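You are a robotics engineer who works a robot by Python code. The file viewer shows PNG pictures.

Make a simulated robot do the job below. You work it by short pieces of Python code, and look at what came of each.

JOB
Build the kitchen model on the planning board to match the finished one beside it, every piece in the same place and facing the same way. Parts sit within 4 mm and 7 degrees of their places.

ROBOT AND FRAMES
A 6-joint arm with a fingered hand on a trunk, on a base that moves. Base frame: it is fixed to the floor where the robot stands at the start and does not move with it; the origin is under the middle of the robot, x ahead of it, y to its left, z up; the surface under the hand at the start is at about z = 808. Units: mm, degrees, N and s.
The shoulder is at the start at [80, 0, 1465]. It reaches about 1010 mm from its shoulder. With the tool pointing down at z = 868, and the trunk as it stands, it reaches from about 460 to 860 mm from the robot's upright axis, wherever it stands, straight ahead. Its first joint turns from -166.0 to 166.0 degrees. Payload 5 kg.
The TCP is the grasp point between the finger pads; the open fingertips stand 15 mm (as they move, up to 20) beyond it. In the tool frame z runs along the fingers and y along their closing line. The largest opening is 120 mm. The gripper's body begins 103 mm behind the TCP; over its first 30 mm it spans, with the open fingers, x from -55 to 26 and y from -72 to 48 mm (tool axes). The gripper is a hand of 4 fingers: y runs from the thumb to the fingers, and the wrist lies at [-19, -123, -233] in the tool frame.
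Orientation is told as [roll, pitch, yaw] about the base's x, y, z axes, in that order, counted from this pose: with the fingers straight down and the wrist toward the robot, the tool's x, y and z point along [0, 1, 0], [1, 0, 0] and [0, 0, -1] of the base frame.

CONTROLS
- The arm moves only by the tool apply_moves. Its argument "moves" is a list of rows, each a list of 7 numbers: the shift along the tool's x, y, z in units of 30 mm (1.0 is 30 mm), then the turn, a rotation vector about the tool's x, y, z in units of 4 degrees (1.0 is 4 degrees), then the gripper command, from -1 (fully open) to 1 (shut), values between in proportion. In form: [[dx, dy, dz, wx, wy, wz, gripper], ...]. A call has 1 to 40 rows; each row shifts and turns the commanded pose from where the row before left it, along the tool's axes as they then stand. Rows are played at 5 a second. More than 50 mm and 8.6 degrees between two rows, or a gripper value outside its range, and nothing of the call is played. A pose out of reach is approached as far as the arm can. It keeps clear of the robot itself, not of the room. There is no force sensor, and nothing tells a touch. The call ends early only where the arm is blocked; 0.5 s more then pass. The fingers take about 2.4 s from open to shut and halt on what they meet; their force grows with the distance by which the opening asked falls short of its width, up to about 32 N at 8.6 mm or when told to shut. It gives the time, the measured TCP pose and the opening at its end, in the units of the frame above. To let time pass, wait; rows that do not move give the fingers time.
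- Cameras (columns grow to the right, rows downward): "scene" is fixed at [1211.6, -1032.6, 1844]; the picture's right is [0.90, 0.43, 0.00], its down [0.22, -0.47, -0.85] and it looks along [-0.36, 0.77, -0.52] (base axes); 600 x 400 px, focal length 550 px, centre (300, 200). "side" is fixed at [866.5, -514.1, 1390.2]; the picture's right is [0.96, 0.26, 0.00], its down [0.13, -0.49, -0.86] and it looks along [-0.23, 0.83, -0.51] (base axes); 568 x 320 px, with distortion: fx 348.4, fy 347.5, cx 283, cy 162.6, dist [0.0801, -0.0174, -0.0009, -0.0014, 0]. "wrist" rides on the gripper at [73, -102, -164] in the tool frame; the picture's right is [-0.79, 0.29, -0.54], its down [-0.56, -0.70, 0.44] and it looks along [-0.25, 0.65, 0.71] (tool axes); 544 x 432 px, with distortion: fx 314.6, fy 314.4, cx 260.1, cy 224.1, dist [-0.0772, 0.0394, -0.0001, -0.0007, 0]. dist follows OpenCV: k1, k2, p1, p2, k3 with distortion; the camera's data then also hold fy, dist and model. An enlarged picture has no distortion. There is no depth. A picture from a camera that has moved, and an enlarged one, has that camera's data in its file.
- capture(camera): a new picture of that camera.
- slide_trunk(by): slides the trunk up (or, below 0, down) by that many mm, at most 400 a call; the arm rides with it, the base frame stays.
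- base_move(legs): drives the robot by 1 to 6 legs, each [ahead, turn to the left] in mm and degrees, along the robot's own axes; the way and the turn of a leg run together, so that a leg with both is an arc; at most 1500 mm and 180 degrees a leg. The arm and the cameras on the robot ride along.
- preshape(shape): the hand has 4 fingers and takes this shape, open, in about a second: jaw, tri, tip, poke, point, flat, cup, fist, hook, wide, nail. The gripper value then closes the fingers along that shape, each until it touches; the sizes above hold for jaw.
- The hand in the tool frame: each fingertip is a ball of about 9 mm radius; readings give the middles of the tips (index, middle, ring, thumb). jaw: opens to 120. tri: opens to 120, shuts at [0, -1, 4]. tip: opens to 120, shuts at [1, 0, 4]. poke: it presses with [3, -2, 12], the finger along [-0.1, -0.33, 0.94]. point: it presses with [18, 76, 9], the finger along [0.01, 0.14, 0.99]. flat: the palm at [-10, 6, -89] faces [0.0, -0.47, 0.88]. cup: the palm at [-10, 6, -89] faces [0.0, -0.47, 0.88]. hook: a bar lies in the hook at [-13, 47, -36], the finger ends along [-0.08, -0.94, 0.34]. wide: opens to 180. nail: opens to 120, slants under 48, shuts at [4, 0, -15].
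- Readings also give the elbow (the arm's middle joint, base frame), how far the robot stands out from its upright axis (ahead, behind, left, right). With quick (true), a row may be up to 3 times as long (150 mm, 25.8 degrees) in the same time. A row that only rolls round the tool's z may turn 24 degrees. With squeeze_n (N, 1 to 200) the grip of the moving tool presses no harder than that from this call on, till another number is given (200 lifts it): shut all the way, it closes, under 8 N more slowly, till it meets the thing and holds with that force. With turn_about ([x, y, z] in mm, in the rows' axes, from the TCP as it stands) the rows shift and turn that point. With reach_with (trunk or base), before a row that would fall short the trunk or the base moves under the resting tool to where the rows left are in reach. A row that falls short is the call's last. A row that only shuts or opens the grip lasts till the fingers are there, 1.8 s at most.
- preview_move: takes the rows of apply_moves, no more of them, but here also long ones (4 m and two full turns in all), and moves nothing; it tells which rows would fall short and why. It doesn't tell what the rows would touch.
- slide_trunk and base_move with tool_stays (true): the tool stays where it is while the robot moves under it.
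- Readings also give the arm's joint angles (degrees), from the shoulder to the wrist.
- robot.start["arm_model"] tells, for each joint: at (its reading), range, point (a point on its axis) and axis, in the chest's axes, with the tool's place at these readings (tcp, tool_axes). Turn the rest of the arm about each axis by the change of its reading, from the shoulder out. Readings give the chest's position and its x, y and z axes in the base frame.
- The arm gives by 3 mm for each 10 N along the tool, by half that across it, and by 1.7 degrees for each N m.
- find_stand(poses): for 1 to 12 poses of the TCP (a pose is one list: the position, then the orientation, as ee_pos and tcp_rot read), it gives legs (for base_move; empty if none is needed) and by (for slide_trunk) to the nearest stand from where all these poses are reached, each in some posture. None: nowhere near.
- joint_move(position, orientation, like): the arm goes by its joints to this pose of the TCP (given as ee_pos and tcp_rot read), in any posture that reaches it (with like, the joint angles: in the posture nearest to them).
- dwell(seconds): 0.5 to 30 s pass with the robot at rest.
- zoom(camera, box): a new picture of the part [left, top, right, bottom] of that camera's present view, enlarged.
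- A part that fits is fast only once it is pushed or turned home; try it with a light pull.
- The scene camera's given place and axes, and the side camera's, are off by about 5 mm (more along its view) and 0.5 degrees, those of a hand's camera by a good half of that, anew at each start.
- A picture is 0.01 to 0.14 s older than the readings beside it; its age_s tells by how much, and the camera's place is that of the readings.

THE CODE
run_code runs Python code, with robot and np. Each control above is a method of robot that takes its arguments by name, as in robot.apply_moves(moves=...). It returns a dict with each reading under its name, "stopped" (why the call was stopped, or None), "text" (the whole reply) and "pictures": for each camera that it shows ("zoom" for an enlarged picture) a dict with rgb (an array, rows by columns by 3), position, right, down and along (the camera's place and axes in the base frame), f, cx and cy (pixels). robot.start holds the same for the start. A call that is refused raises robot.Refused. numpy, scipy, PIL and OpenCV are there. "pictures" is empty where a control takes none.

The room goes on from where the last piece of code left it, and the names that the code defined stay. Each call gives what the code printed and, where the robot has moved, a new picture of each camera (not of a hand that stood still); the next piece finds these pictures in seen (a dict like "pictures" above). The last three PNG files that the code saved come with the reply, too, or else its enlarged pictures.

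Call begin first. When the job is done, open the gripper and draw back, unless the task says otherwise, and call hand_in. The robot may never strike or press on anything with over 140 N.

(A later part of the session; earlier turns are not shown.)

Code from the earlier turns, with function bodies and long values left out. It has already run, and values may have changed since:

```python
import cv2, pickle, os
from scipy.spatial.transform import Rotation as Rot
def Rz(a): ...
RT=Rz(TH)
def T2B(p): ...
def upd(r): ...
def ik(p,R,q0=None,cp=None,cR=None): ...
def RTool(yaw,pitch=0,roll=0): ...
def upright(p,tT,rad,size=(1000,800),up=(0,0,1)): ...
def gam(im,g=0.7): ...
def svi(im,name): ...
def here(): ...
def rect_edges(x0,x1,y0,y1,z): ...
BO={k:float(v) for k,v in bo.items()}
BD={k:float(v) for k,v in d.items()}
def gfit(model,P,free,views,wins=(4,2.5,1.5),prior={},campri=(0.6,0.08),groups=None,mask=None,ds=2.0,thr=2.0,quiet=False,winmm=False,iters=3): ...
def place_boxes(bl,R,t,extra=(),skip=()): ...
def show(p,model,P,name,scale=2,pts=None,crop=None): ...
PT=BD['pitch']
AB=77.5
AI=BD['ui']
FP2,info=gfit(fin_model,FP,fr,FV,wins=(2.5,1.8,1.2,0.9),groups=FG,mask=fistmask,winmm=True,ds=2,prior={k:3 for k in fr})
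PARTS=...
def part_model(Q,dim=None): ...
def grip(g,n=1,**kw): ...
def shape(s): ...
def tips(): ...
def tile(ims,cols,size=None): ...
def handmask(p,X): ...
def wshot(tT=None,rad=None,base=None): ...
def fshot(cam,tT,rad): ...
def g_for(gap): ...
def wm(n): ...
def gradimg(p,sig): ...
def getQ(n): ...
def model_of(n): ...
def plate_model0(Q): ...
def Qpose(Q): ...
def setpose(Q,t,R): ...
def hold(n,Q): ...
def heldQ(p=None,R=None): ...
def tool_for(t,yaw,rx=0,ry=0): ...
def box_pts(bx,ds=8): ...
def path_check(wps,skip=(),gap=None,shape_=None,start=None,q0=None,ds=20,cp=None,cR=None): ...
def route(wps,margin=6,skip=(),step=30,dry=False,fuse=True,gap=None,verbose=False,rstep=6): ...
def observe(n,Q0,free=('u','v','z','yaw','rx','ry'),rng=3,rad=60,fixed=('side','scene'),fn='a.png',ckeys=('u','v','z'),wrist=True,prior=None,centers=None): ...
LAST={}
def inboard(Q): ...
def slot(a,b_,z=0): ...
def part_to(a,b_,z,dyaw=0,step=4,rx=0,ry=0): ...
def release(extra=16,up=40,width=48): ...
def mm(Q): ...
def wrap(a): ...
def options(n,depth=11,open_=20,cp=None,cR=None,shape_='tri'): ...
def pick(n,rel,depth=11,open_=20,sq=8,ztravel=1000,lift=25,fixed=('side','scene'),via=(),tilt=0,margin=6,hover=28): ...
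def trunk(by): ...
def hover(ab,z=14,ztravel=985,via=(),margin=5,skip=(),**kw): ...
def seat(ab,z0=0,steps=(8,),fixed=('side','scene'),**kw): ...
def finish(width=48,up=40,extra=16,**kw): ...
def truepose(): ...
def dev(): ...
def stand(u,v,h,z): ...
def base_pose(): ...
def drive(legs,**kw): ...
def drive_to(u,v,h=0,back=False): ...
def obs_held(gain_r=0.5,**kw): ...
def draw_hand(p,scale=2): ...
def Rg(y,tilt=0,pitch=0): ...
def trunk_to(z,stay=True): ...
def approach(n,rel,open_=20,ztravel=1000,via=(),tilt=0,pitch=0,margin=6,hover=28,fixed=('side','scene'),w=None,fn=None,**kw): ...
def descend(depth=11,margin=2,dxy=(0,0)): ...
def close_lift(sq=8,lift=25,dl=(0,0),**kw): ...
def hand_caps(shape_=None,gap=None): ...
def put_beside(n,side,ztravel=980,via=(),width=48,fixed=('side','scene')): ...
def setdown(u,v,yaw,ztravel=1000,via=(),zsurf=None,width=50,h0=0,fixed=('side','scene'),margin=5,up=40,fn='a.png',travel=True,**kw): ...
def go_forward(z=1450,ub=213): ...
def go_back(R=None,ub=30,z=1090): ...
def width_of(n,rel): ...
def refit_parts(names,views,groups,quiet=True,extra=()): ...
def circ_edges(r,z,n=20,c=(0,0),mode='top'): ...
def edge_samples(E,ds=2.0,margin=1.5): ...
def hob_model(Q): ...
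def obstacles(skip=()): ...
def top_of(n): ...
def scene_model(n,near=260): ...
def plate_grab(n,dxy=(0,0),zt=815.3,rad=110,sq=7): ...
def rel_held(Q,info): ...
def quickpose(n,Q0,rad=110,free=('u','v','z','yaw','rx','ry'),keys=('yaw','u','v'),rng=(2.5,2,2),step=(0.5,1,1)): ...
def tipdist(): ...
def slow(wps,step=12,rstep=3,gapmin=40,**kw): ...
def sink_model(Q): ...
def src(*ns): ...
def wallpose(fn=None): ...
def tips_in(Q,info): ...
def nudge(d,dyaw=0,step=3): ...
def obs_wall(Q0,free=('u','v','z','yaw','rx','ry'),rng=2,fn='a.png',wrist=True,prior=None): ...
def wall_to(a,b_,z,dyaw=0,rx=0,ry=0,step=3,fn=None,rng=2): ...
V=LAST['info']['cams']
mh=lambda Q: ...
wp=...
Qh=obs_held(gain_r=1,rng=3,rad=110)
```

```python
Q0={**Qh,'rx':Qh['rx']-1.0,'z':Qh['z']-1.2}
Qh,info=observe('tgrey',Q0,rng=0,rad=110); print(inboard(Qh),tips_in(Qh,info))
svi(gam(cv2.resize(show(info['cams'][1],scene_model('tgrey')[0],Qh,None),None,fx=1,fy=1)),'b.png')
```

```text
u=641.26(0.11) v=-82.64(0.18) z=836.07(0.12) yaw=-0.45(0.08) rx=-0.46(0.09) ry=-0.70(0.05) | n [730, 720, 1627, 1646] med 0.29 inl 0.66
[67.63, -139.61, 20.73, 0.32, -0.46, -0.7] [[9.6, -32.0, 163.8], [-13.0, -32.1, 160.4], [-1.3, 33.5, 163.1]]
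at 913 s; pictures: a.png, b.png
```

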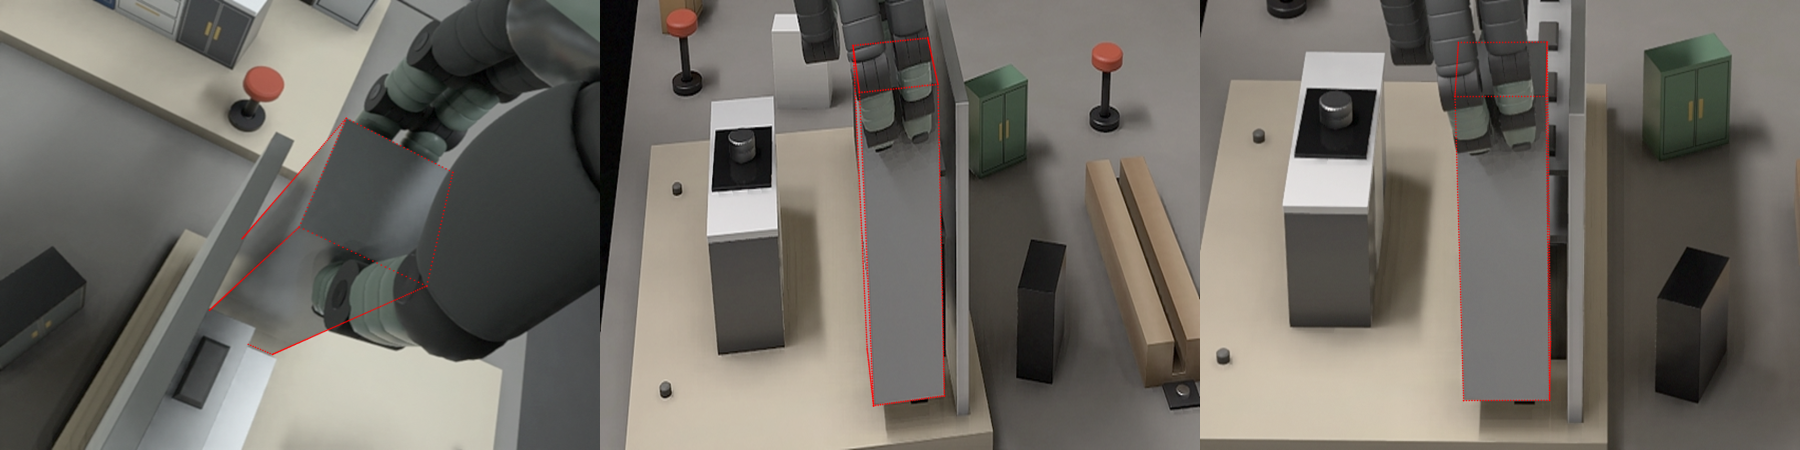

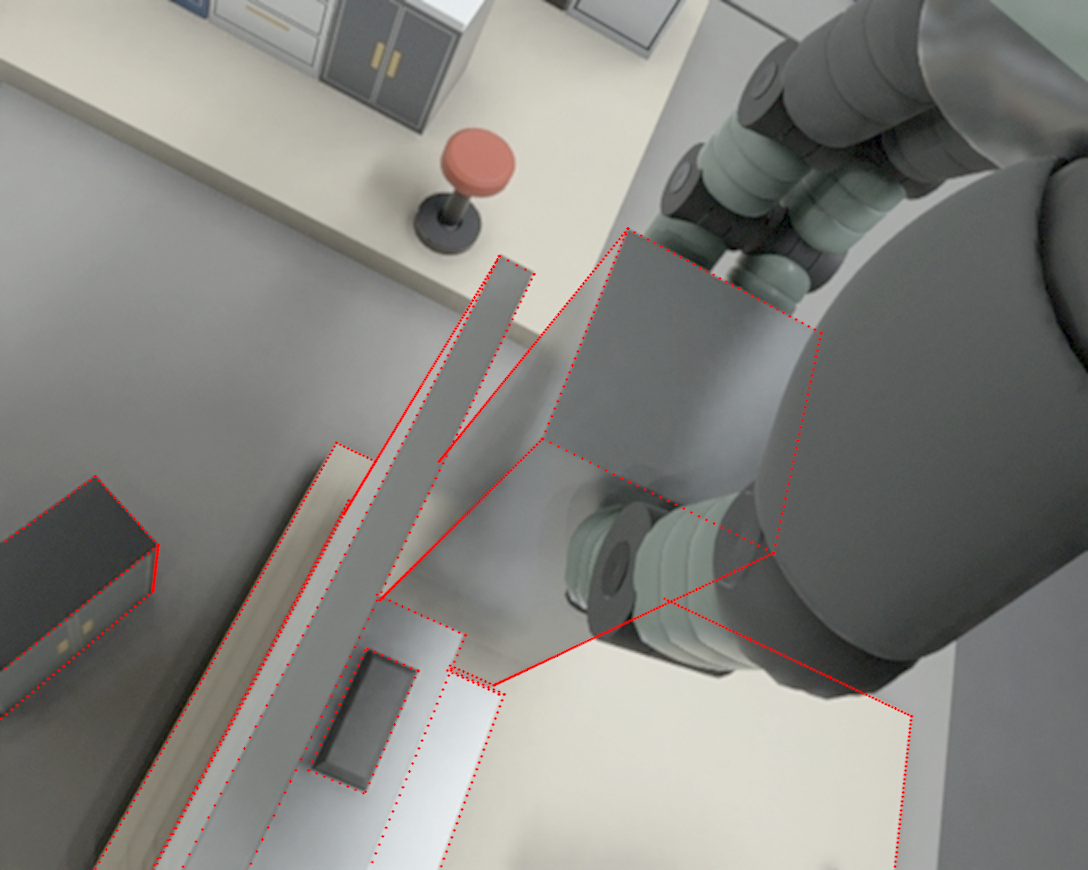

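```python
hold('tgrey',Qh)
part_to(74,-131.5,12); Qh=obs_held(rng=1,rad=110,fn=None); print(tips_in(Qh,LAST['info']))
part_to(77.0,-128.3,7.5,step=3); Qh=obs_held(rng=1,rad=110); print(tips_in(Qh,LAST['info']))
```

```text
u=648.30(0.11) v=-74.54(0.20) z=828.15(0.14) yaw=-1.76(0.10) rx=0.03(0.10) ry=-0.37(0.04) | n [725, 745, 1604, 1632] med 0.28 inl 0.66
  pred [74.0, -131.5, 12.0, 0.0, -0.0, 0.0] meas [74.56, -131.42, 12.8, -0.99, 0.03, -0.37]
[[10.3, -31.9, 163.7], [-12.6, -32.5, 160.1], [0.1, 33.0, 163.7]]
u=649.92(0.13) v=-71.78(0.26) z=821.54(0.16) yaw=-0.92(0.14) rx=0.19(0.14) ry=0.08(0.05) | n [706, 709, 1651, 1525] med 0.28 inl 0.69
  pred [77.0, -128.3, 7.5, 0.0, 0.0, 0.0] meas [76.14, -128.63, 6.2, -0.15, 0.19, 0.08]
[[10.1, -31.8, 163.9], [-12.8, -32.3, 160.3], [-0.8, 33.5, 163.8]]
at 916 s; pictures: scene, wrist, side, a.png
```

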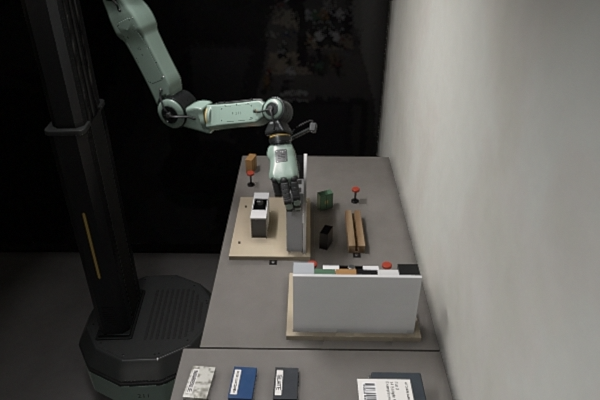

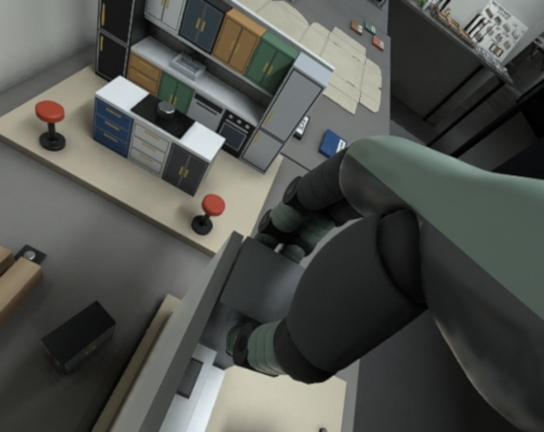

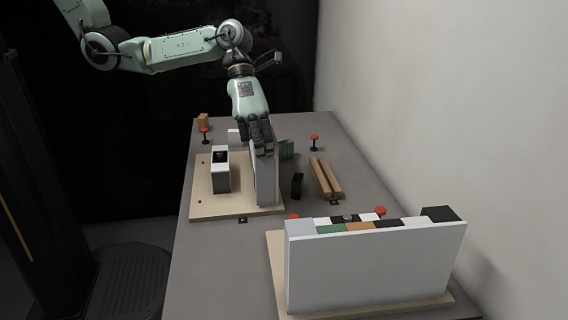

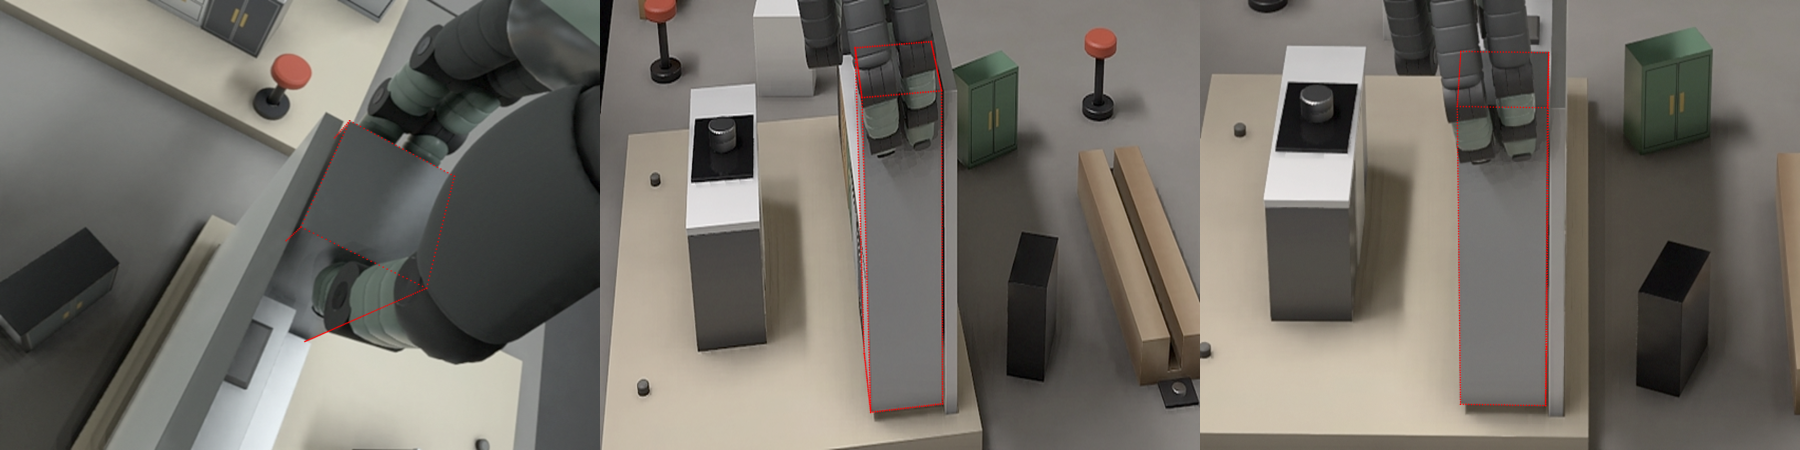

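```python
ok=seat((77.1,-128.1),steps=(),rad=110); print(ok,tips_in(LAST['Q'],LAST['info']))
if ok: finish(50,up=50,extra=12,rad=110)
```

```text
u=650.78(0.15) v=-73.19(0.35) z=816.31(0.20) yaw=-1.14(0.16) rx=-0.42(0.16) ry=0.04(0.06) | n [697, 716, 1664, 1474] med 0.31 inl 0.65
  pred [77.1, -128.1, 2.0, 0.0, -0.0, 0.0] meas [77.02, -130.03, 0.97, -0.37, -0.42, 0.04]
u=650.76(0.15) v=-71.59(0.26) z=816.24(0.14) yaw=0.55(0.18) rx=-0.71(0.11) ry=0.21(0.06) | n [732, 769, 1684, 1494] med 0.31 inl 0.66
  pred [77.1, -128.1, -1.0, 0.0, 0.0, 0.0] meas [76.98, -128.43, 0.9, 1.32, -0.71, 0.21]
True [[9.1, -32.3, 163.5], [-13.9, -32.2, 159.9], [-1.2, 33.3, 164.0]]
u=651.00(0.13) v=-71.68(0.14) z=816.06(0.07) yaw=0.30(0.13) rx=-0.41(0.05) ry=-0.20(0.05) | n [707, 674, 1782, 1524] med 0.28 inl 0.67
final tgrey [77.22, -128.52, 0.72, 1.07, -0.41, -0.2] (77.5, -127.91475741444977)
at 923 s; pictures: scene, wrist, side, a.png
```

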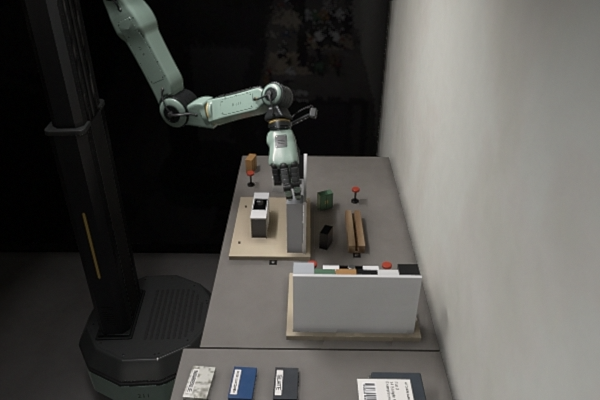

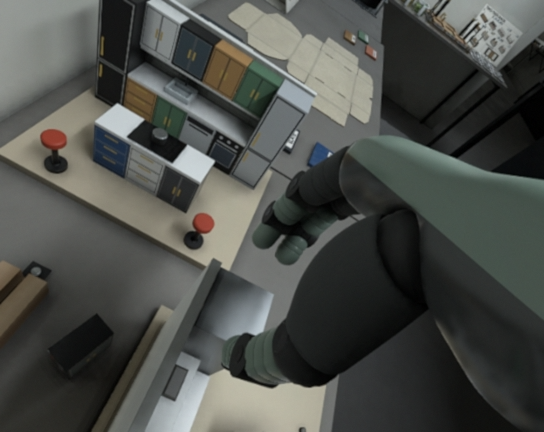

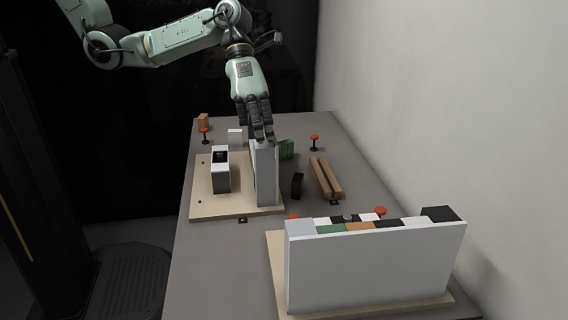

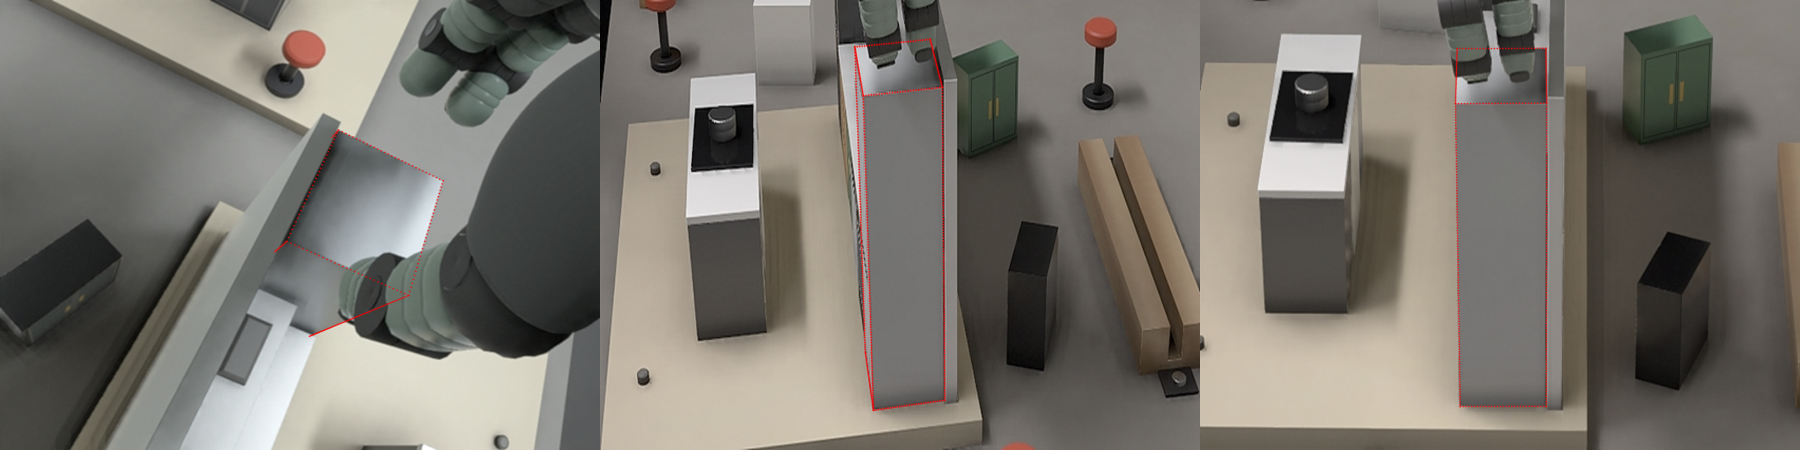

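```python
ims=[]
for c in ('side','scene'):
    for t in (slot(85,-153,5),slot(AI,-76,5)):
        p=fshot(c,t,30); ims.append(gam(upright(p,t,28,(900,560))['rgb']))
svi(tile(ims,2),'a.png')
b=wshot(); ims=[]
for t,r in (([803,-340,880],120),):
    z=wshot(t,r,b); svi(gam(upright(z,t,r*0.9,(1300,900))['rgb']),'b.png')
```

```text
at 923 s; pictures: a.png, b.png
```

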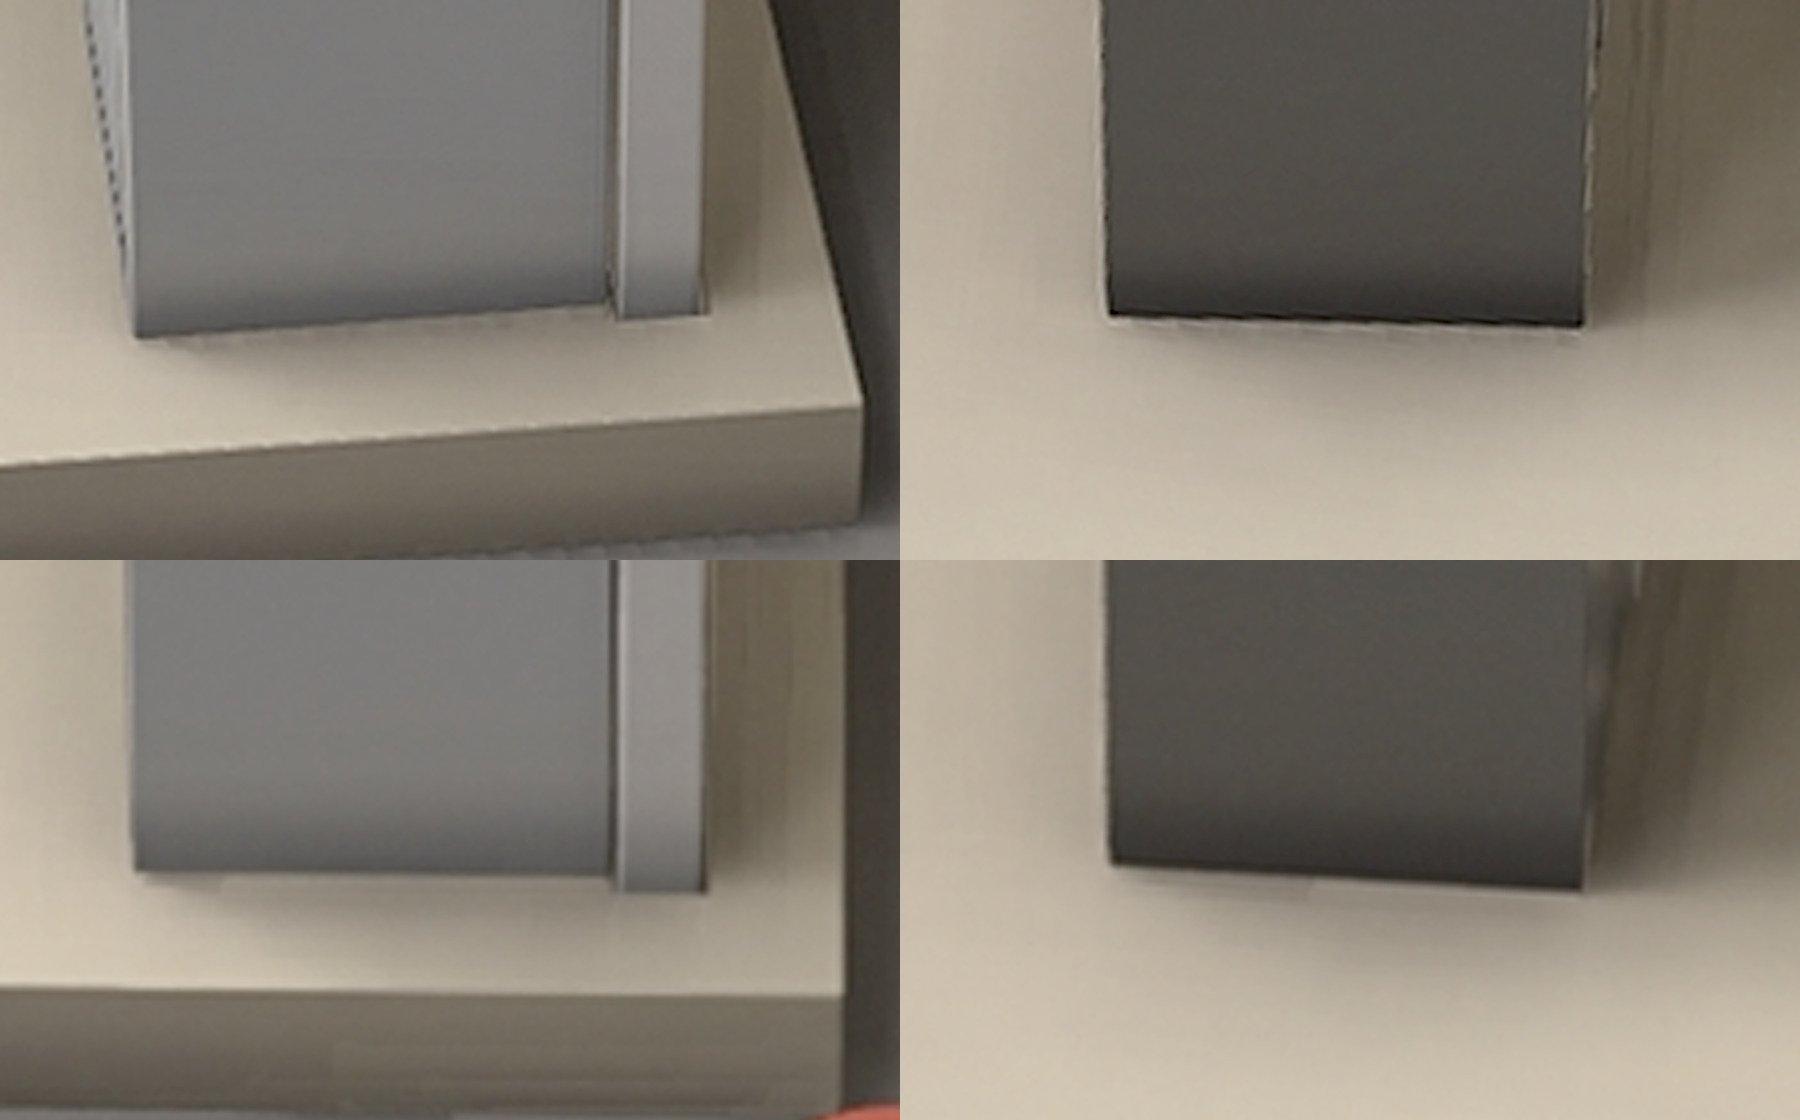

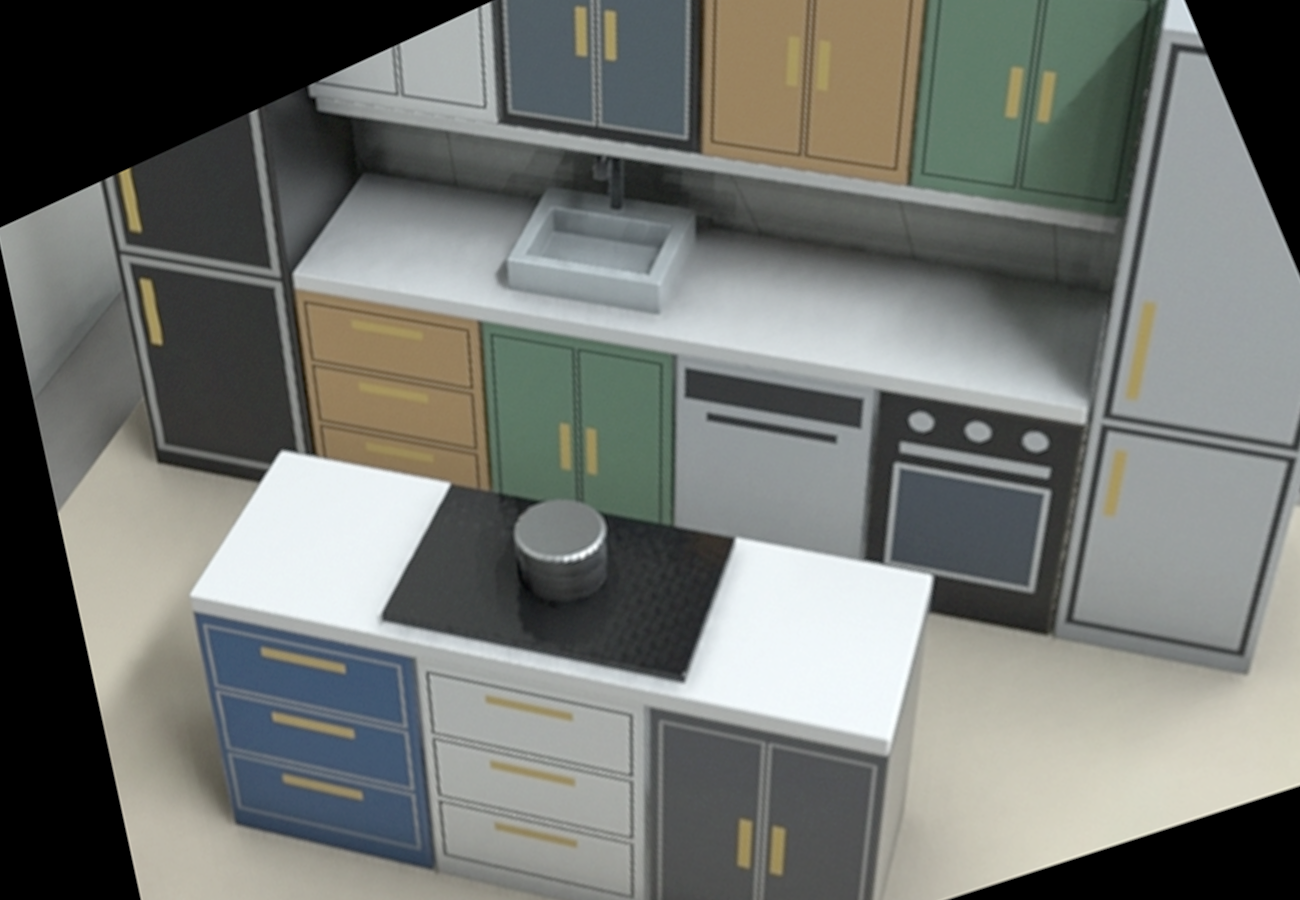

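```python
FB=dict(u=FP2['u'],v=FP2['v'],z=FP2['z'],yaw=FP2['yaw'])
def fslot(a,b_,z): return np.array([FB['u'],FB['v'],FB['z']])+Rz(FB['yaw'])@[a,b_,z]
def fin2(Q):
    R=Rz(Q['yaw']); t=np.array([Q['u'],Q['v'],Q['z']]); bl=[]
    for s,k in ((1,'tl'),(-1,'tr')): bl.append(([Q['ta']-23.8,s*2.5*PT-25,0],[Q['ta']+23.8,s*2.5*PT+25,Q[k]]))
    bl.append(([Q['wa']-4,-153.3,0],[Q['wa']+4,153.3,Q['wh']]))
    for i in range(4):
        c=(1.5-i)*PT; bl.append(([Q['ka']-13.3,c-25,Q['kz']-58.5],[Q['ka']+13.3,c+25,Q['kz']]))
    bl.append(([AI-24.9,-76.1,71.4],[AI+24.9,76.1,Q['zc']])); bl.append(([AB-24.9,-101.5,71.4],[AB+24.9,101.5,Q['zc']]))
    a,bx=place_boxes(bl,R,t,extra=rect_edges(BD['a0'],BD['a1'],-BD['hw'],BD['hw'],0))
    return a,bx+[(t+R@[AI,0,36],R,np.array([24,76,36])),(t+R@[AB,0,36],R,np.array([24,101,36]))]
b=wshot(); V=[b]+[wshot(fslot(80,s*100,150),80,b) for s in(1,-1)]+[wshot(fslot(0,0,50),130,b)]; G=[0]*4
for c in('side','scene'):
    for t in (fslot(85,110,170),fslot(85,-110,170),fslot(0,0,90),fslot(110,-130,10),fslot(110,130,10)): V.append(fshot(c,t,50)); G.append(-1)
F0={**FB,'ta':77.5,'tl':177,'tr':177,'wa':106.3,'wh':182,'ka':88.3,'kz':174.5,'zc':76.3}
F1,info=gfit(fin2,F0,list(F0),V,wins=(2,1.2,0.7),groups=G,mask=handmask,winmm=True,ds=1.5,campri=(0.8,0.1))
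svi(tile([show(info['cams'][i],fin2,F1,None) for i in(1,2,4,5,9,10)],3,(600,450)),'a.png')
```

```text
u=803.89(0.02) v=-316.65(0.05) z=815.73(0.06) yaw=-90.90(0.01) ta=76.06(0.05) tl=177.30(0.06) tr=177.50(0.05) wa=105.68(0.03) wh=181.69(0.04) ka=86.18(0.05) kz=174.82(0.04) zc=77.25(0.04) | n [2329, 712, 362, 1164, 455, 632, 554, 379, 247, 572, 509, 696, 290, 332] med 0.44 inl 0.56
at 923 s; pictures: a.png
```

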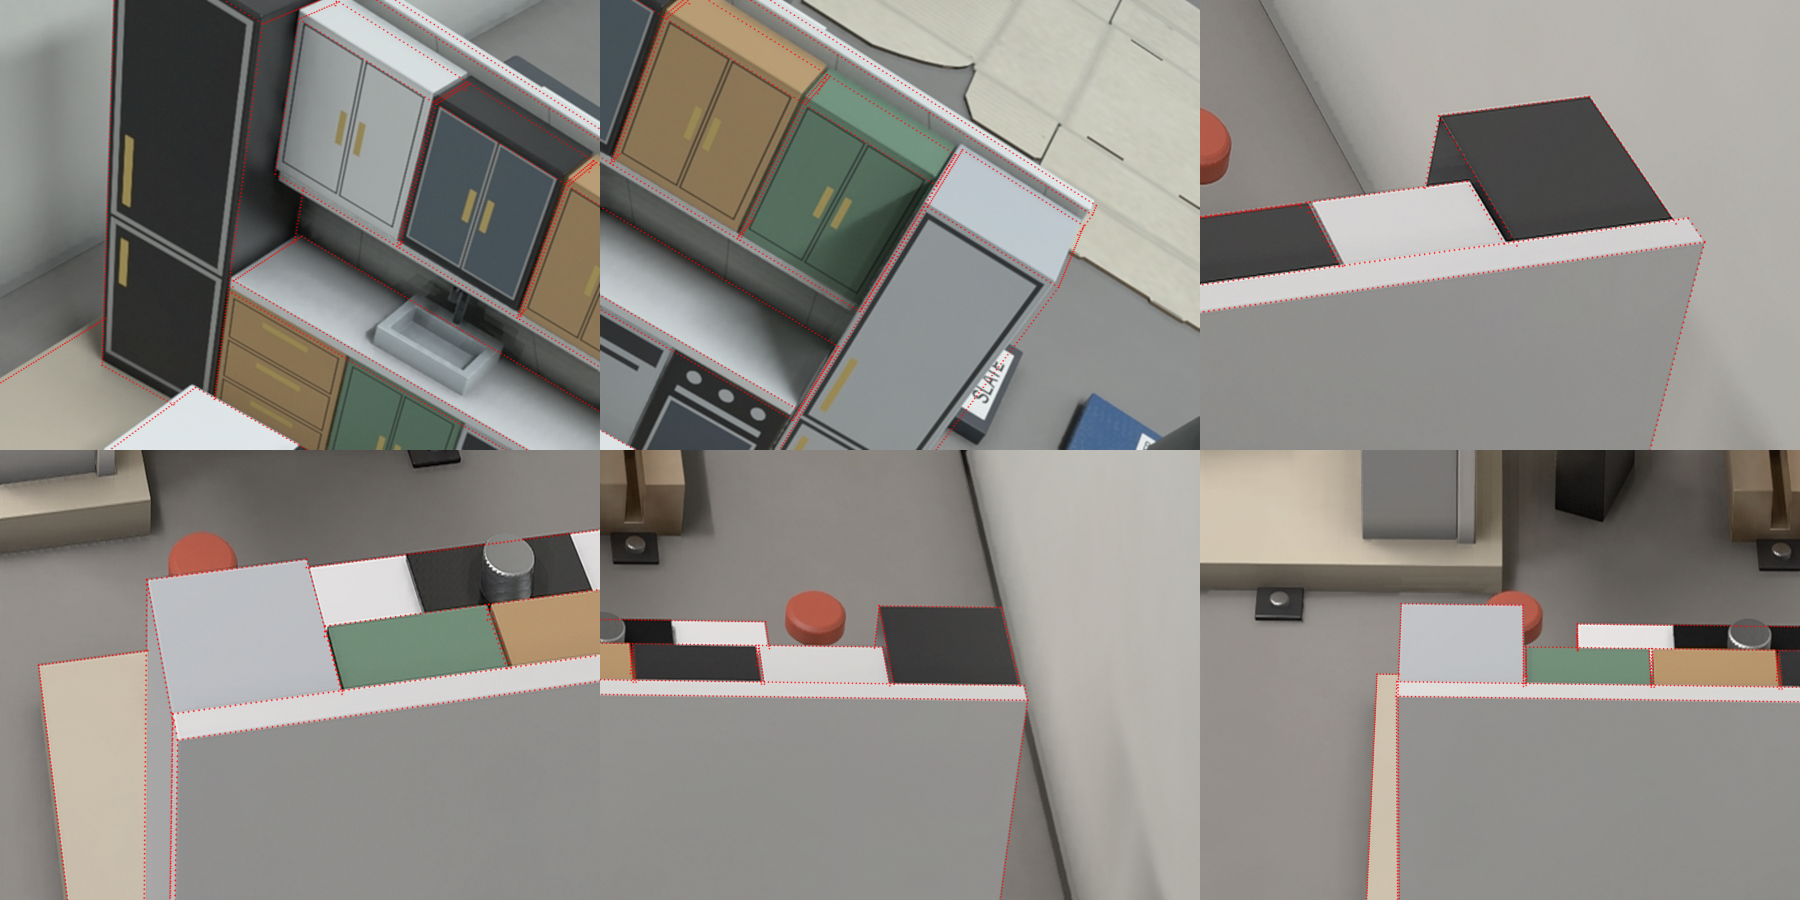

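```python
for n in ('wwhite','wgreen','wblack','worange'):
    Q=PARTS[n]
    for rel in (0,90,180,-90):
        y=wrap(Q['yaw']+rel)
        if abs(y)>125: continue
        for tilt,pitch in ((0,0),(15,0),(0,20)):
            R=Rg(y,tilt,pitch); p=np.array([Q['u'],Q['v'],858.5-3]); q,e,pts=ik(T2B(p+[0,0,70]),R,[-30,25,0,90,0,-80,-y*0.8])
            c=path_check([(p,R)],skip=(n,'table'),gap=width_of(n,rel)+16,shape_='tip',start=(p+[0,0,70],R),q0=q); print(n,rel,round(y),tilt,pitch,'e',c['e'],c['clear'][:2],c['q6'],c['elb'])
for b_,pitch in ((76.7-19,20),(25.6-19,20),(-76.7+19,-20),(-25.6,0)):
    for tilt in (0,10,20):
        R=RTool(BO['yaw']-90)@Rot.from_euler('xy',[0,0],degrees=True).as_matrix(); R=RT@Rz(BO['yaw'])@Rot.from_euler('x',pitch,degrees=True).as_matrix()@Rz(-BO['yaw'])@RT.T@Rg(BO['yaw']-90,tilt,0)
        p=slot(88.1,b_,115.7+(65 if pitch else 73)); q,e,pts=ik(T2B(p+[0,0,40]),R,[-30,25,0,90,0,-80,70])
        c=path_check([(p,R)],gap=48,shape_='tip',start=(p+[0,0,40],R),q0=q); print(round(b_),pitch,tilt,'e',c['e'],c['clear'][:2],c['q6'],c['q'])
```

```text
wwhite 0 -99 0 0 e 0.0 [(45.5, 'hand', 'tblack', 0), (48.4, 'hand', 'board', 0)] (np.float64(-109.2), np.float64(-101.9)) 64.1
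wwhite 0 -99 15 0 e 0.0 [(48.3, 'hand', 'board', 0), (53.6, 'hand', 'stool1', 0)] (np.float64(-101.8), np.float64(-95.3)) 72.4
wwhite 0 -99 0 20 e 0.0 [(29.4, 'hand', 'tblack', 0), (40.9, 'hand', 'board', 0)] (np.float64(-103.8), np.float64(-96.2)) 79.2
wwhite 90 -9 0 0 e 0.0 [(41.6, 'hand', 'tblack', 0), (41.8, 'hand', 'stool1', 0)] (np.float64(-61.1), np.float64(-53.5)) 93.4
wwhite 90 -9 15 0 e 0.0 [(19.5, 'hand', 'tblack', 0), (42.3, 'hand', 'stool1', 0)] (np.float64(-54.0), np.float64(-46.2)) 93.1
wwhite 90 -9 0 20 e 0.0 [(32.2, 'hand', 'tblack', 0), (44.1, 'hand', 'wall0', 0)] (np.float64(-82.6), np.float64(-74.8)) 85.6
wwhite 180 81 0 0 e 0.0 [(6.9, 'hand', 'tblack', 0), (45.4, 'hand', 'wall0', 0)] (np.float64(-90.8), np.float64(-84.2)) 72.7
wwhite 180 81 15 0 e 0.0 [(-13.9, 'hand', 'tblack', 0), (3.4, 'hand', 'wall0', 0)] (np.float64(-97.8), np.float64(-90.4)) 54.4
wwhite 180 81 0 20 e 0.0 [(56.1, 'hand', 'board', 0), (56.2, 'hand', 'tblack', 0)] (np.float64(-92.8), np.float64(-85.1)) 76.1
wgreen 0 113 0 0 e 62.3 [(26.6, 'hand', 'wall0', 0), (35.7, 'hand', 'tblack', 0)] (np.float64(-83.1), np.float64(-78.0)) 11.9
wgreen 0 113 15 0 e 97.3 [(42.2, 'hand', 'wall0', 0), (42.5, 'hand', 'board', 0)] (np.float64(-87.9), np.float64(-82.9)) 11.9
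wgreen 0 113 0 20 e 22.5 [(25.5, 'hand', 'wall0', 0), (35.4, 'hand', 'tblack', 0)] (np.float64(-74.1), np.float64(-68.5)) 11.9
wgreen 180 -67 0 0 e 0.0 [(-8.5, 'hand', 'wall0', 0), (1.6, 'hand', 'tblack', 0)] (np.float64(-76.3), np.float64(-68.3)) 45.7
wgreen 180 -67 15 0 e 0.0 [(-39.2, 'hand', 'wall0', 0), (-37.4, 'hand', 'tblack', 0)] (np.float64(-65.8), np.float64(-58.5)) 60.5
wgreen 180 -67 0 20 e 0.0 [(10.2, 'hand', 'wall0', 0), (20.9, 'hand', 'tblack', 0)] (np.float64(-79.6), np.float64(-69.7)) 42.1
wgreen -90 23 0 0 e 0.0 [(-14.4, 'hand', 'wall0', 0), (-3.2, 'hand', 'tblack', 0)] (np.float64(-58.9), np.float64(-50.7)) 56.9
wgreen -90 23 15 0 e 0.0 [(-7.6, 'hand', 'wall0', 0), (16.7, 'hand', 'wall1', 0)] (np.float64(-64.3), np.float64(-55.5)) 39.0
wgreen -90 23 0 20 e 0.0 [(17.1, 'hand', 'wall0', 0), (26.4, 'hand', 'tblack', 0)] (np.float64(-70.2), np.float64(-59.1)) 36.4
wblack 0 -22 0 0 e 0.0 [(-28.9, 'hand', 'wall0', 0), (-14.9, 'hand', 'tgrey', 0)] (np.float64(-49.4), np.float64(-39.7)) 49.7
wblack 0 -22 15 0 e 0.0 [(-43.3, 'hand', 'wall0', 0), (-35.5, 'hand', 'tgrey', 0)] (np.float64(-49.7), np.float64(-40.1)) 42.2
wblack 0 -22 0 20 e 9.6 [(21.0, 'hand', 'wall0', 0), (29.5, 'hand', 'holder', 0)] (np.float64(-59.9), np.float64(-43.5)) 11.9
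wblack 90 68 0 0 e 64.9 [(12.6, 'hand', 'wall0', 0), (18.0, 'hand', 'tgrey', 0)] (np.float64(-71.1), np.float64(-66.2)) 11.9
wblack 90 68 15 0 e 105.0 [(32.5, 'hand', 'wall0', 0), (37.7, 'hand', 'tgrey', 0)] (np.float64(-77.5), np.float64(-72.7)) 11.9
wblack 90 68 0 20 e 45.9 [(36.1, 'hand', 'wall0', 0), (43.0, 'hand', 'tgrey', 0)] (np.float64(-65.6), np.float64(-60.2)) 11.9
wblack -90 -112 0 0 e 36.9 [(5.3, 'hand', 'wall0', 0), (15.1, 'hand', 'tgrey', 0)] (np.float64(-72.2), np.float64(-67.1)) 11.9
wblack -90 -112 15 0 e 6.3 [(-18.2, 'hand', 'wall0', 0), (-6.7, 'hand', 'tgrey', 0)] (np.float64(-73.0), np.float64(-59.4)) 11.9
wblack -90 -112 0 20 e 19.7 [(-6.3, 'hand', 'wall0', 0), (2.9, 'hand', 'tgrey', 0)] (np.float64(-69.9), np.float64(-61.4)) 11.9
worange 90 -106 0 0 e 34.3 [(44.7, 'hand', 'stool1', 0), (123.5, 'hand', 'wwhite', 0)] (np.float64(-115.0), np.float64(-113.9)) 63.8
worange 90 -106 15 0 e 15.4 [(45.9, 'hand', 'stool1', 0), (127.8, 'hand', 'wwhite', 0)] (np.float64(-115.0), np.float64(-110.6)) 67.1
worange 90 -106 0 20 e 0.0 [(33.5, 'hand', 'stool1', 0), (115.6, 'hand', 'wwhite', 0)] (np.float64(-112.6), np.float64(-104.8)) 85.3
worange 180 -16 0 0 e 0.0 [(58.5, 'hand', 'stool1', 0), (111.6, 'hand', 'wwhite', 0)] (np.float64(-79.4), np.float64(-73.0)) 95.5
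worange 180 -16 15 0 e 0.0 [(46.4, 'hand', 'stool1', 0), (105.0, 'hand', 'wwhite', 0)] (np.float64(-62.7), np.float64(-56.0)) 99.3
worange 180 -16 0 20 e 0.0 [(50.5, 'hand', 'stool1', 0), (98.6, 'hand', 'wwhite', 0)] (np.float64(-89.4), np.float64(-81.7)) 94.2
worange -90 74 0 0 e 0.0 [(45.7, 'hand', 'stool1', 0), (125.5, 'hand', 'wwhite', 0)] (np.float64(-75.2), np.float64(-68.5)) 93.4
worange -90 74 15 0 e 0.0 [(44.0, 'hand', 'stool1', 0), (115.9, 'hand', 'wwhite', 0)] (np.float64(-86.0), np.float64(-79.8)) 83.0
worange -90 74 0 20 e 0.0 [(52.5, 'hand', 'stool1', 0), (130.3, 'hand', 'wwhite', 0)] (np.float64(-87.6), np.float64(-79.9)) 90.3
58 20 0 e 0.0 [(0.3, 'hand', 'wall0', 0), (6.9, 'hand', 'tblack', 0)] (np.float64(-108.8), np.float64(-105.9)) [  11.7   20.3    0.    88.8  -17.5 -105.9   76.6]
58 20 10 e 0.0 [(3.3, 'hand', 'wall0', 0), (6.9, 'hand', 'tblack', 0)] (np.float64(-102.5), np.float64(-99.5)) [ 12.1  14.5   0.   96.2 -16.1 -99.5  82.1]
58 20 20 e 0.0 [(2.5, 'hand', 'wall0', 0), (7.1, 'hand', 'tblack', 0)] (np.float64(-94.5), np.float64(-91.4)) [ 12.2   8.8   0.  101.7 -15.3 -91.4  88.1]
7 20 0 e 0.0 [(0.2, 'hand', 'wall0', 0), (39.5, 'hand', 'wall1', 0)] (np.float64(-106.6), np.float64(-103.6)) [  17.2   21.7    0.    86.7  -17.  -103.6   71.6]
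7 20 10 e 0.0 [(3.2, 'hand', 'wall0', 0), (39.6, 'hand', 'wall1', 0)] (np.float64(-100.4), np.float64(-97.4)) [ 18.1  15.9   0.   94.2 -14.7 -97.4  76.7]
7 20 20 e 0.0 [(2.4, 'hand', 'wall0', 0), (39.7, 'hand', 'wall1', 0)] (np.float64(-92.5), np.float64(-89.4)) [ 18.7  10.3   0.   99.8 -13.1 -89.4  82.3]
-58 -20 0 e 0.0 [(1.7, 'hand', 'wall0', 0), (5.8, 'hand', 'tgrey', 0)] (np.float64(-92.4), np.float64(-90.5)) [  6.7  18.3   0.   77.5 -56.9 -90.5  83.3]
-58 -20 10 e 0.0 [(3.2, 'hand', 'wall0', 0), (5.8, 'hand', 'tgrey', 0)] (np.float64(-84.8), np.float64(-82.9)) [  7.3  12.4   0.   85.  -56.1 -82.9  87.8]
-58 -20 20 e 0.0 [(2.6, 'hand', 'wall0', 0), (6.0, 'hand', 'tgrey', 0)] (np.float64(-75.8), np.float64(-73.9)) [  8.3   6.9   0.   90.  -56.1 -73.9  93.7]
-26 0 0 e 0.0 [(4.2, 'hand', 'wall0', 0), (31.4, 'hand', 'tgrey', 0)] (np.float64(-100.7), np.float64(-98.2)) [ 11.2  19.7   0.   86.4 -37.1 -98.2  74.2]
-26 0 10 e 0.0 [(3.4, 'hand', 'wall0', 0), (31.5, 'hand', 'tgrey', 0)] (np.float64(-93.9), np.float64(-91.3)) [ 11.9  13.9   0.   93.6 -35.1 -91.3  79. ]
-26 0 20 e 0.0 [(2.7, 'hand', 'wall0', 0), (31.4, 'hand', 'tgrey', 0)] (np.float64(-85.3), np.float64(-82.6)) [ 12.6   8.3   0.   98.8 -33.8 -82.6  84.6]
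at 923 s; pictures: none, as the robot has not moved
```

```python
p_,R_=here(); route([([600,60,1060],RTool(-70)),([570,250,1040],RTool(-80))])
shape('tip'); grip(g_for(46)); print(tips())
approach('wwhite',0,open_=18,ztravel=1000,tilt=10,pitch=0,margin=6,hover=30,rad=60,fn=None,via=[([575,300,1000],Rg(-90,10))])
descend(depth=6,margin=2)
Qh=close_lift(sq=5,lift=12,rad=60); print(tips_in(Qh,LAST['info']))
```

```text
route {'e': 8.4, 'dq': np.float64(3.8), 'clear': [(28.2, 'hand', 'tgrey', 0), (31.6, 'hand', 'wall0', 0), (47.7, 'hand', 'tblack', 1), (91.9, 'hand', 'wall1', 0)], 'q': array([ -16.5,    6.8,    0. ,  109.6,  -41.4, -115. ,   80.2]), 'q6': (np.float64(-115.0), np.float64(-91.3)), 'elb': np.float64(96.4)}
Traceback (most recent call last):
  File "code149", line 2, in <module>
    p_,R_=here(); route([([600,60,1060],RTool(-70)),([570,250,1040],RTool(-80))])
                  ~~~~~^^^^^^^^^^^^^^^^^^^^^^^^^^^^^^^^^^^^^^^^^^^^^^^^^^^^^^^^^^
  File "code32", line 50, in route
    if not ok: raise RuntimeError('route refused')
               ^^^^^^^^^^^^^^^^^^^^^^^^^^^^^^^^^^^
RuntimeError: route refused
at 923 s; pictures: none, as the robot has not moved
```

```python
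p_,R_=here(); route([([570,-20,1040],RTool(-60)),([550,250,1000],Rg(-50,10))])
shape('tip'); grip(g_for(46)); print(tips())
route([([575,300,940],Rg(-70,10))])
approach('wwhite',0,open_=18,ztravel=930,tilt=10,pitch=0,margin=6,hover=30,rad=60,fn=None)
descend(depth=6,margin=2)
Qh=close_lift(sq=5,lift=12,rad=60); print(tips_in(Qh,LAST['info']))
```

```text
at [ 549.3  250.1 1000.3] err [-0.7  0.1  0.3] rot [-0.14, 0.01, 0.1] gap 63.6 q [-12.2 -10.7   0.  121.1 -29.3 -85.3  64.1]
[[  0.5  33.2   4.8]
 [-12.6  -3.8 -55.6]
 [-33.9  -8.3 -65.4]
 [ -0.3 -32.7   4.3]]
at [574.8 299.  939.7] err [-0.2 -1.  -0.3] rot [-0.09, -0.03, -0.0] gap 47.2 q [-23.4  -1.    0.  101.3 -38.1 -93.9  94.5]
at [591.6 303.1 887.9] err [ 0.3 -0.9 -0.6] rot [0.04, 0.3, 0.21] gap 47.2 q [ -23.6   11.5    0.    77.2  -35.9 -102.4  124.4]
u=591.03(0.04) v=303.71(0.08) yaw=-98.80(0.14) | n [1496, 139, 1287, 1224] med 0.32 inl 0.65
moved by [-0.3 -0.3 -0.3] off [-1.  -1.4 -1.3]
at [590.  303.7 852.4] err [-0.7  0.  -0.9] rot [0.05, 0.3, 0.0] gap 47.2 q [-23.8  12.6   0.   69.8 -35.1 -97.7 128.6]
gap 24.3 [[0.8, 19.9, 5.4], [-11.2, -3.5, -66.8], [-33.3, -7.0, -75.4], [-0.3, -20.8, 2.4]]
u=591.34(0.07) v=303.64(0.08) z=811.38(0.07) yaw=-98.04(0.15) rx=0.07(0.09) ry=0.84(0.12) | n [1436, 141, 1241, 1121] med 0.30 inl 0.66
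  pred [12.14, 245.49, -3.34, -98.03, 0.0, 0.0] meas [12.52, 245.96, -3.96, -97.27, 0.07, 0.84]
[[19.8, -0.3, 47.9], [-5.0, -23.9, 116.7], [-21.0, -1.4, 50.0]]
at 940 s; pictures: scene, wrist, side, a.png
```

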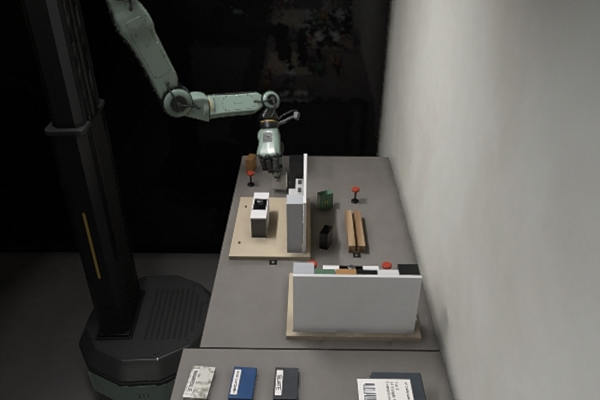

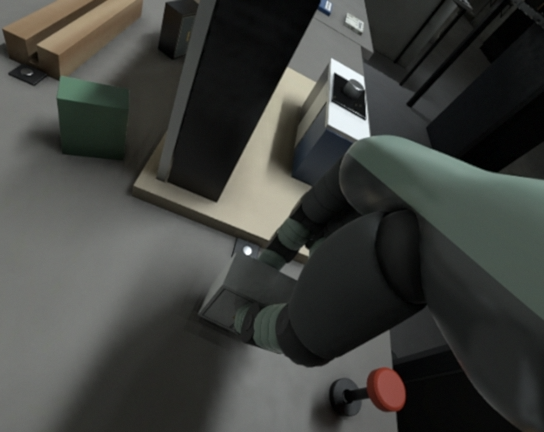

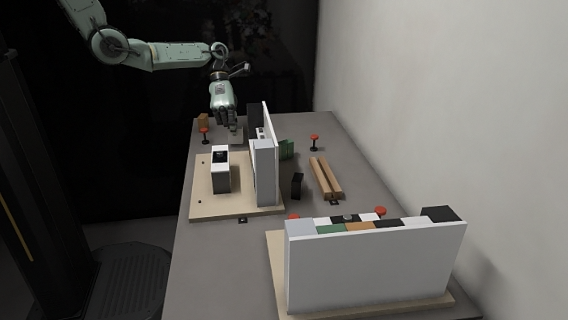

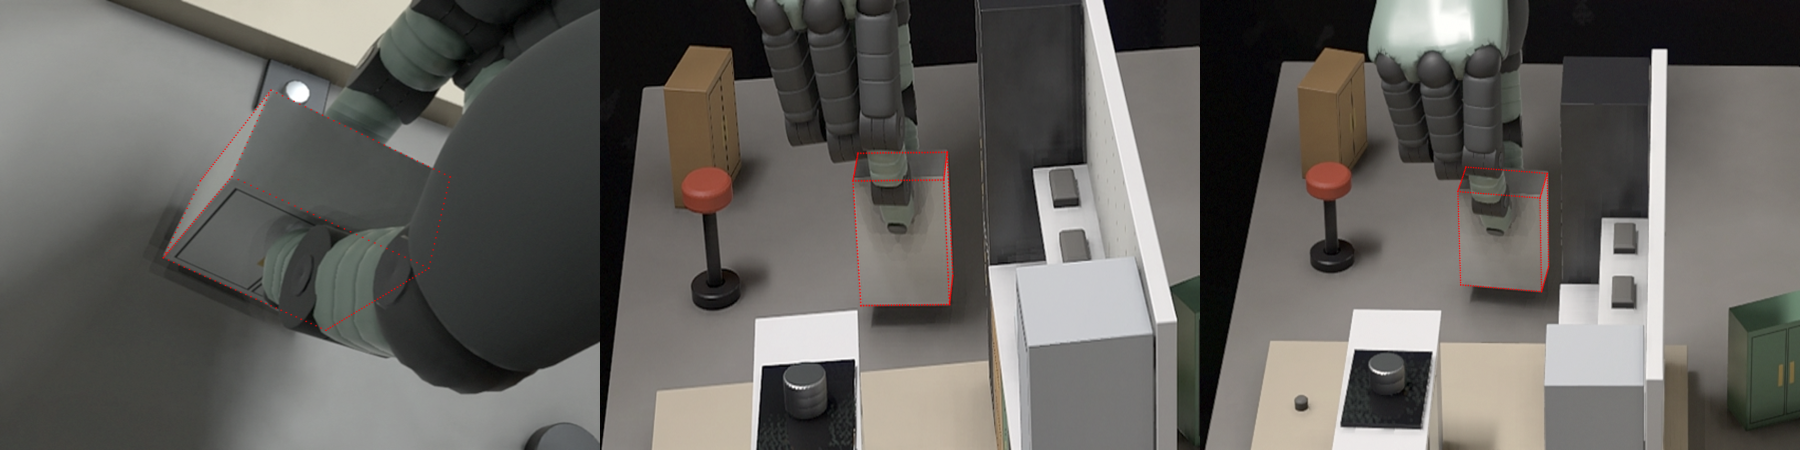

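```python
wp=[tool_for([580,305,818],-45),tool_for([575,305,812],15)]
slow(wp,step=10,rstep=4,gapmin=18,margin=6); upd(robot.dwell(seconds=0.5))
setdown(575,305,15,width=26.6,up=40,travel=False,rad=60)
```

```text
at [578.6 306.  872.4] err [-0.4  0.9  0.5] rot [-0.14, -0.08, -0.24] gap 24.3 q [-19.2  -6.4   0.   95.2 -34.  -67.9  78.4]
at [574.9 305.9 865.9] err [0.5 1.6 0. ] rot [-0.05, 0.03, -0.34] gap 23.0 q [  5.2  -7.1   0.   94.9  22.  -54.6 -20.6]
u=574.38(0.10) v=307.22(0.22) z=813.81(0.15) yaw=12.72(0.17) rx=0.35(0.12) ry=-1.00(0.11) | n [162, 111, 1140, 998] med 0.30 inl 0.69
  pred [-3.78, 247.3, -3.34, 15.73, -0.0, 0.01] meas [-4.48, 249.32, -1.53, 13.49, 0.35, -1.0]
u=574.76(0.05) v=304.90(0.13) yaw=14.86(0.12) | n [222, 112, 1233, 1220] med 0.35 inl 0.63
at 952 s; pictures: scene, wrist, side, a.png
```

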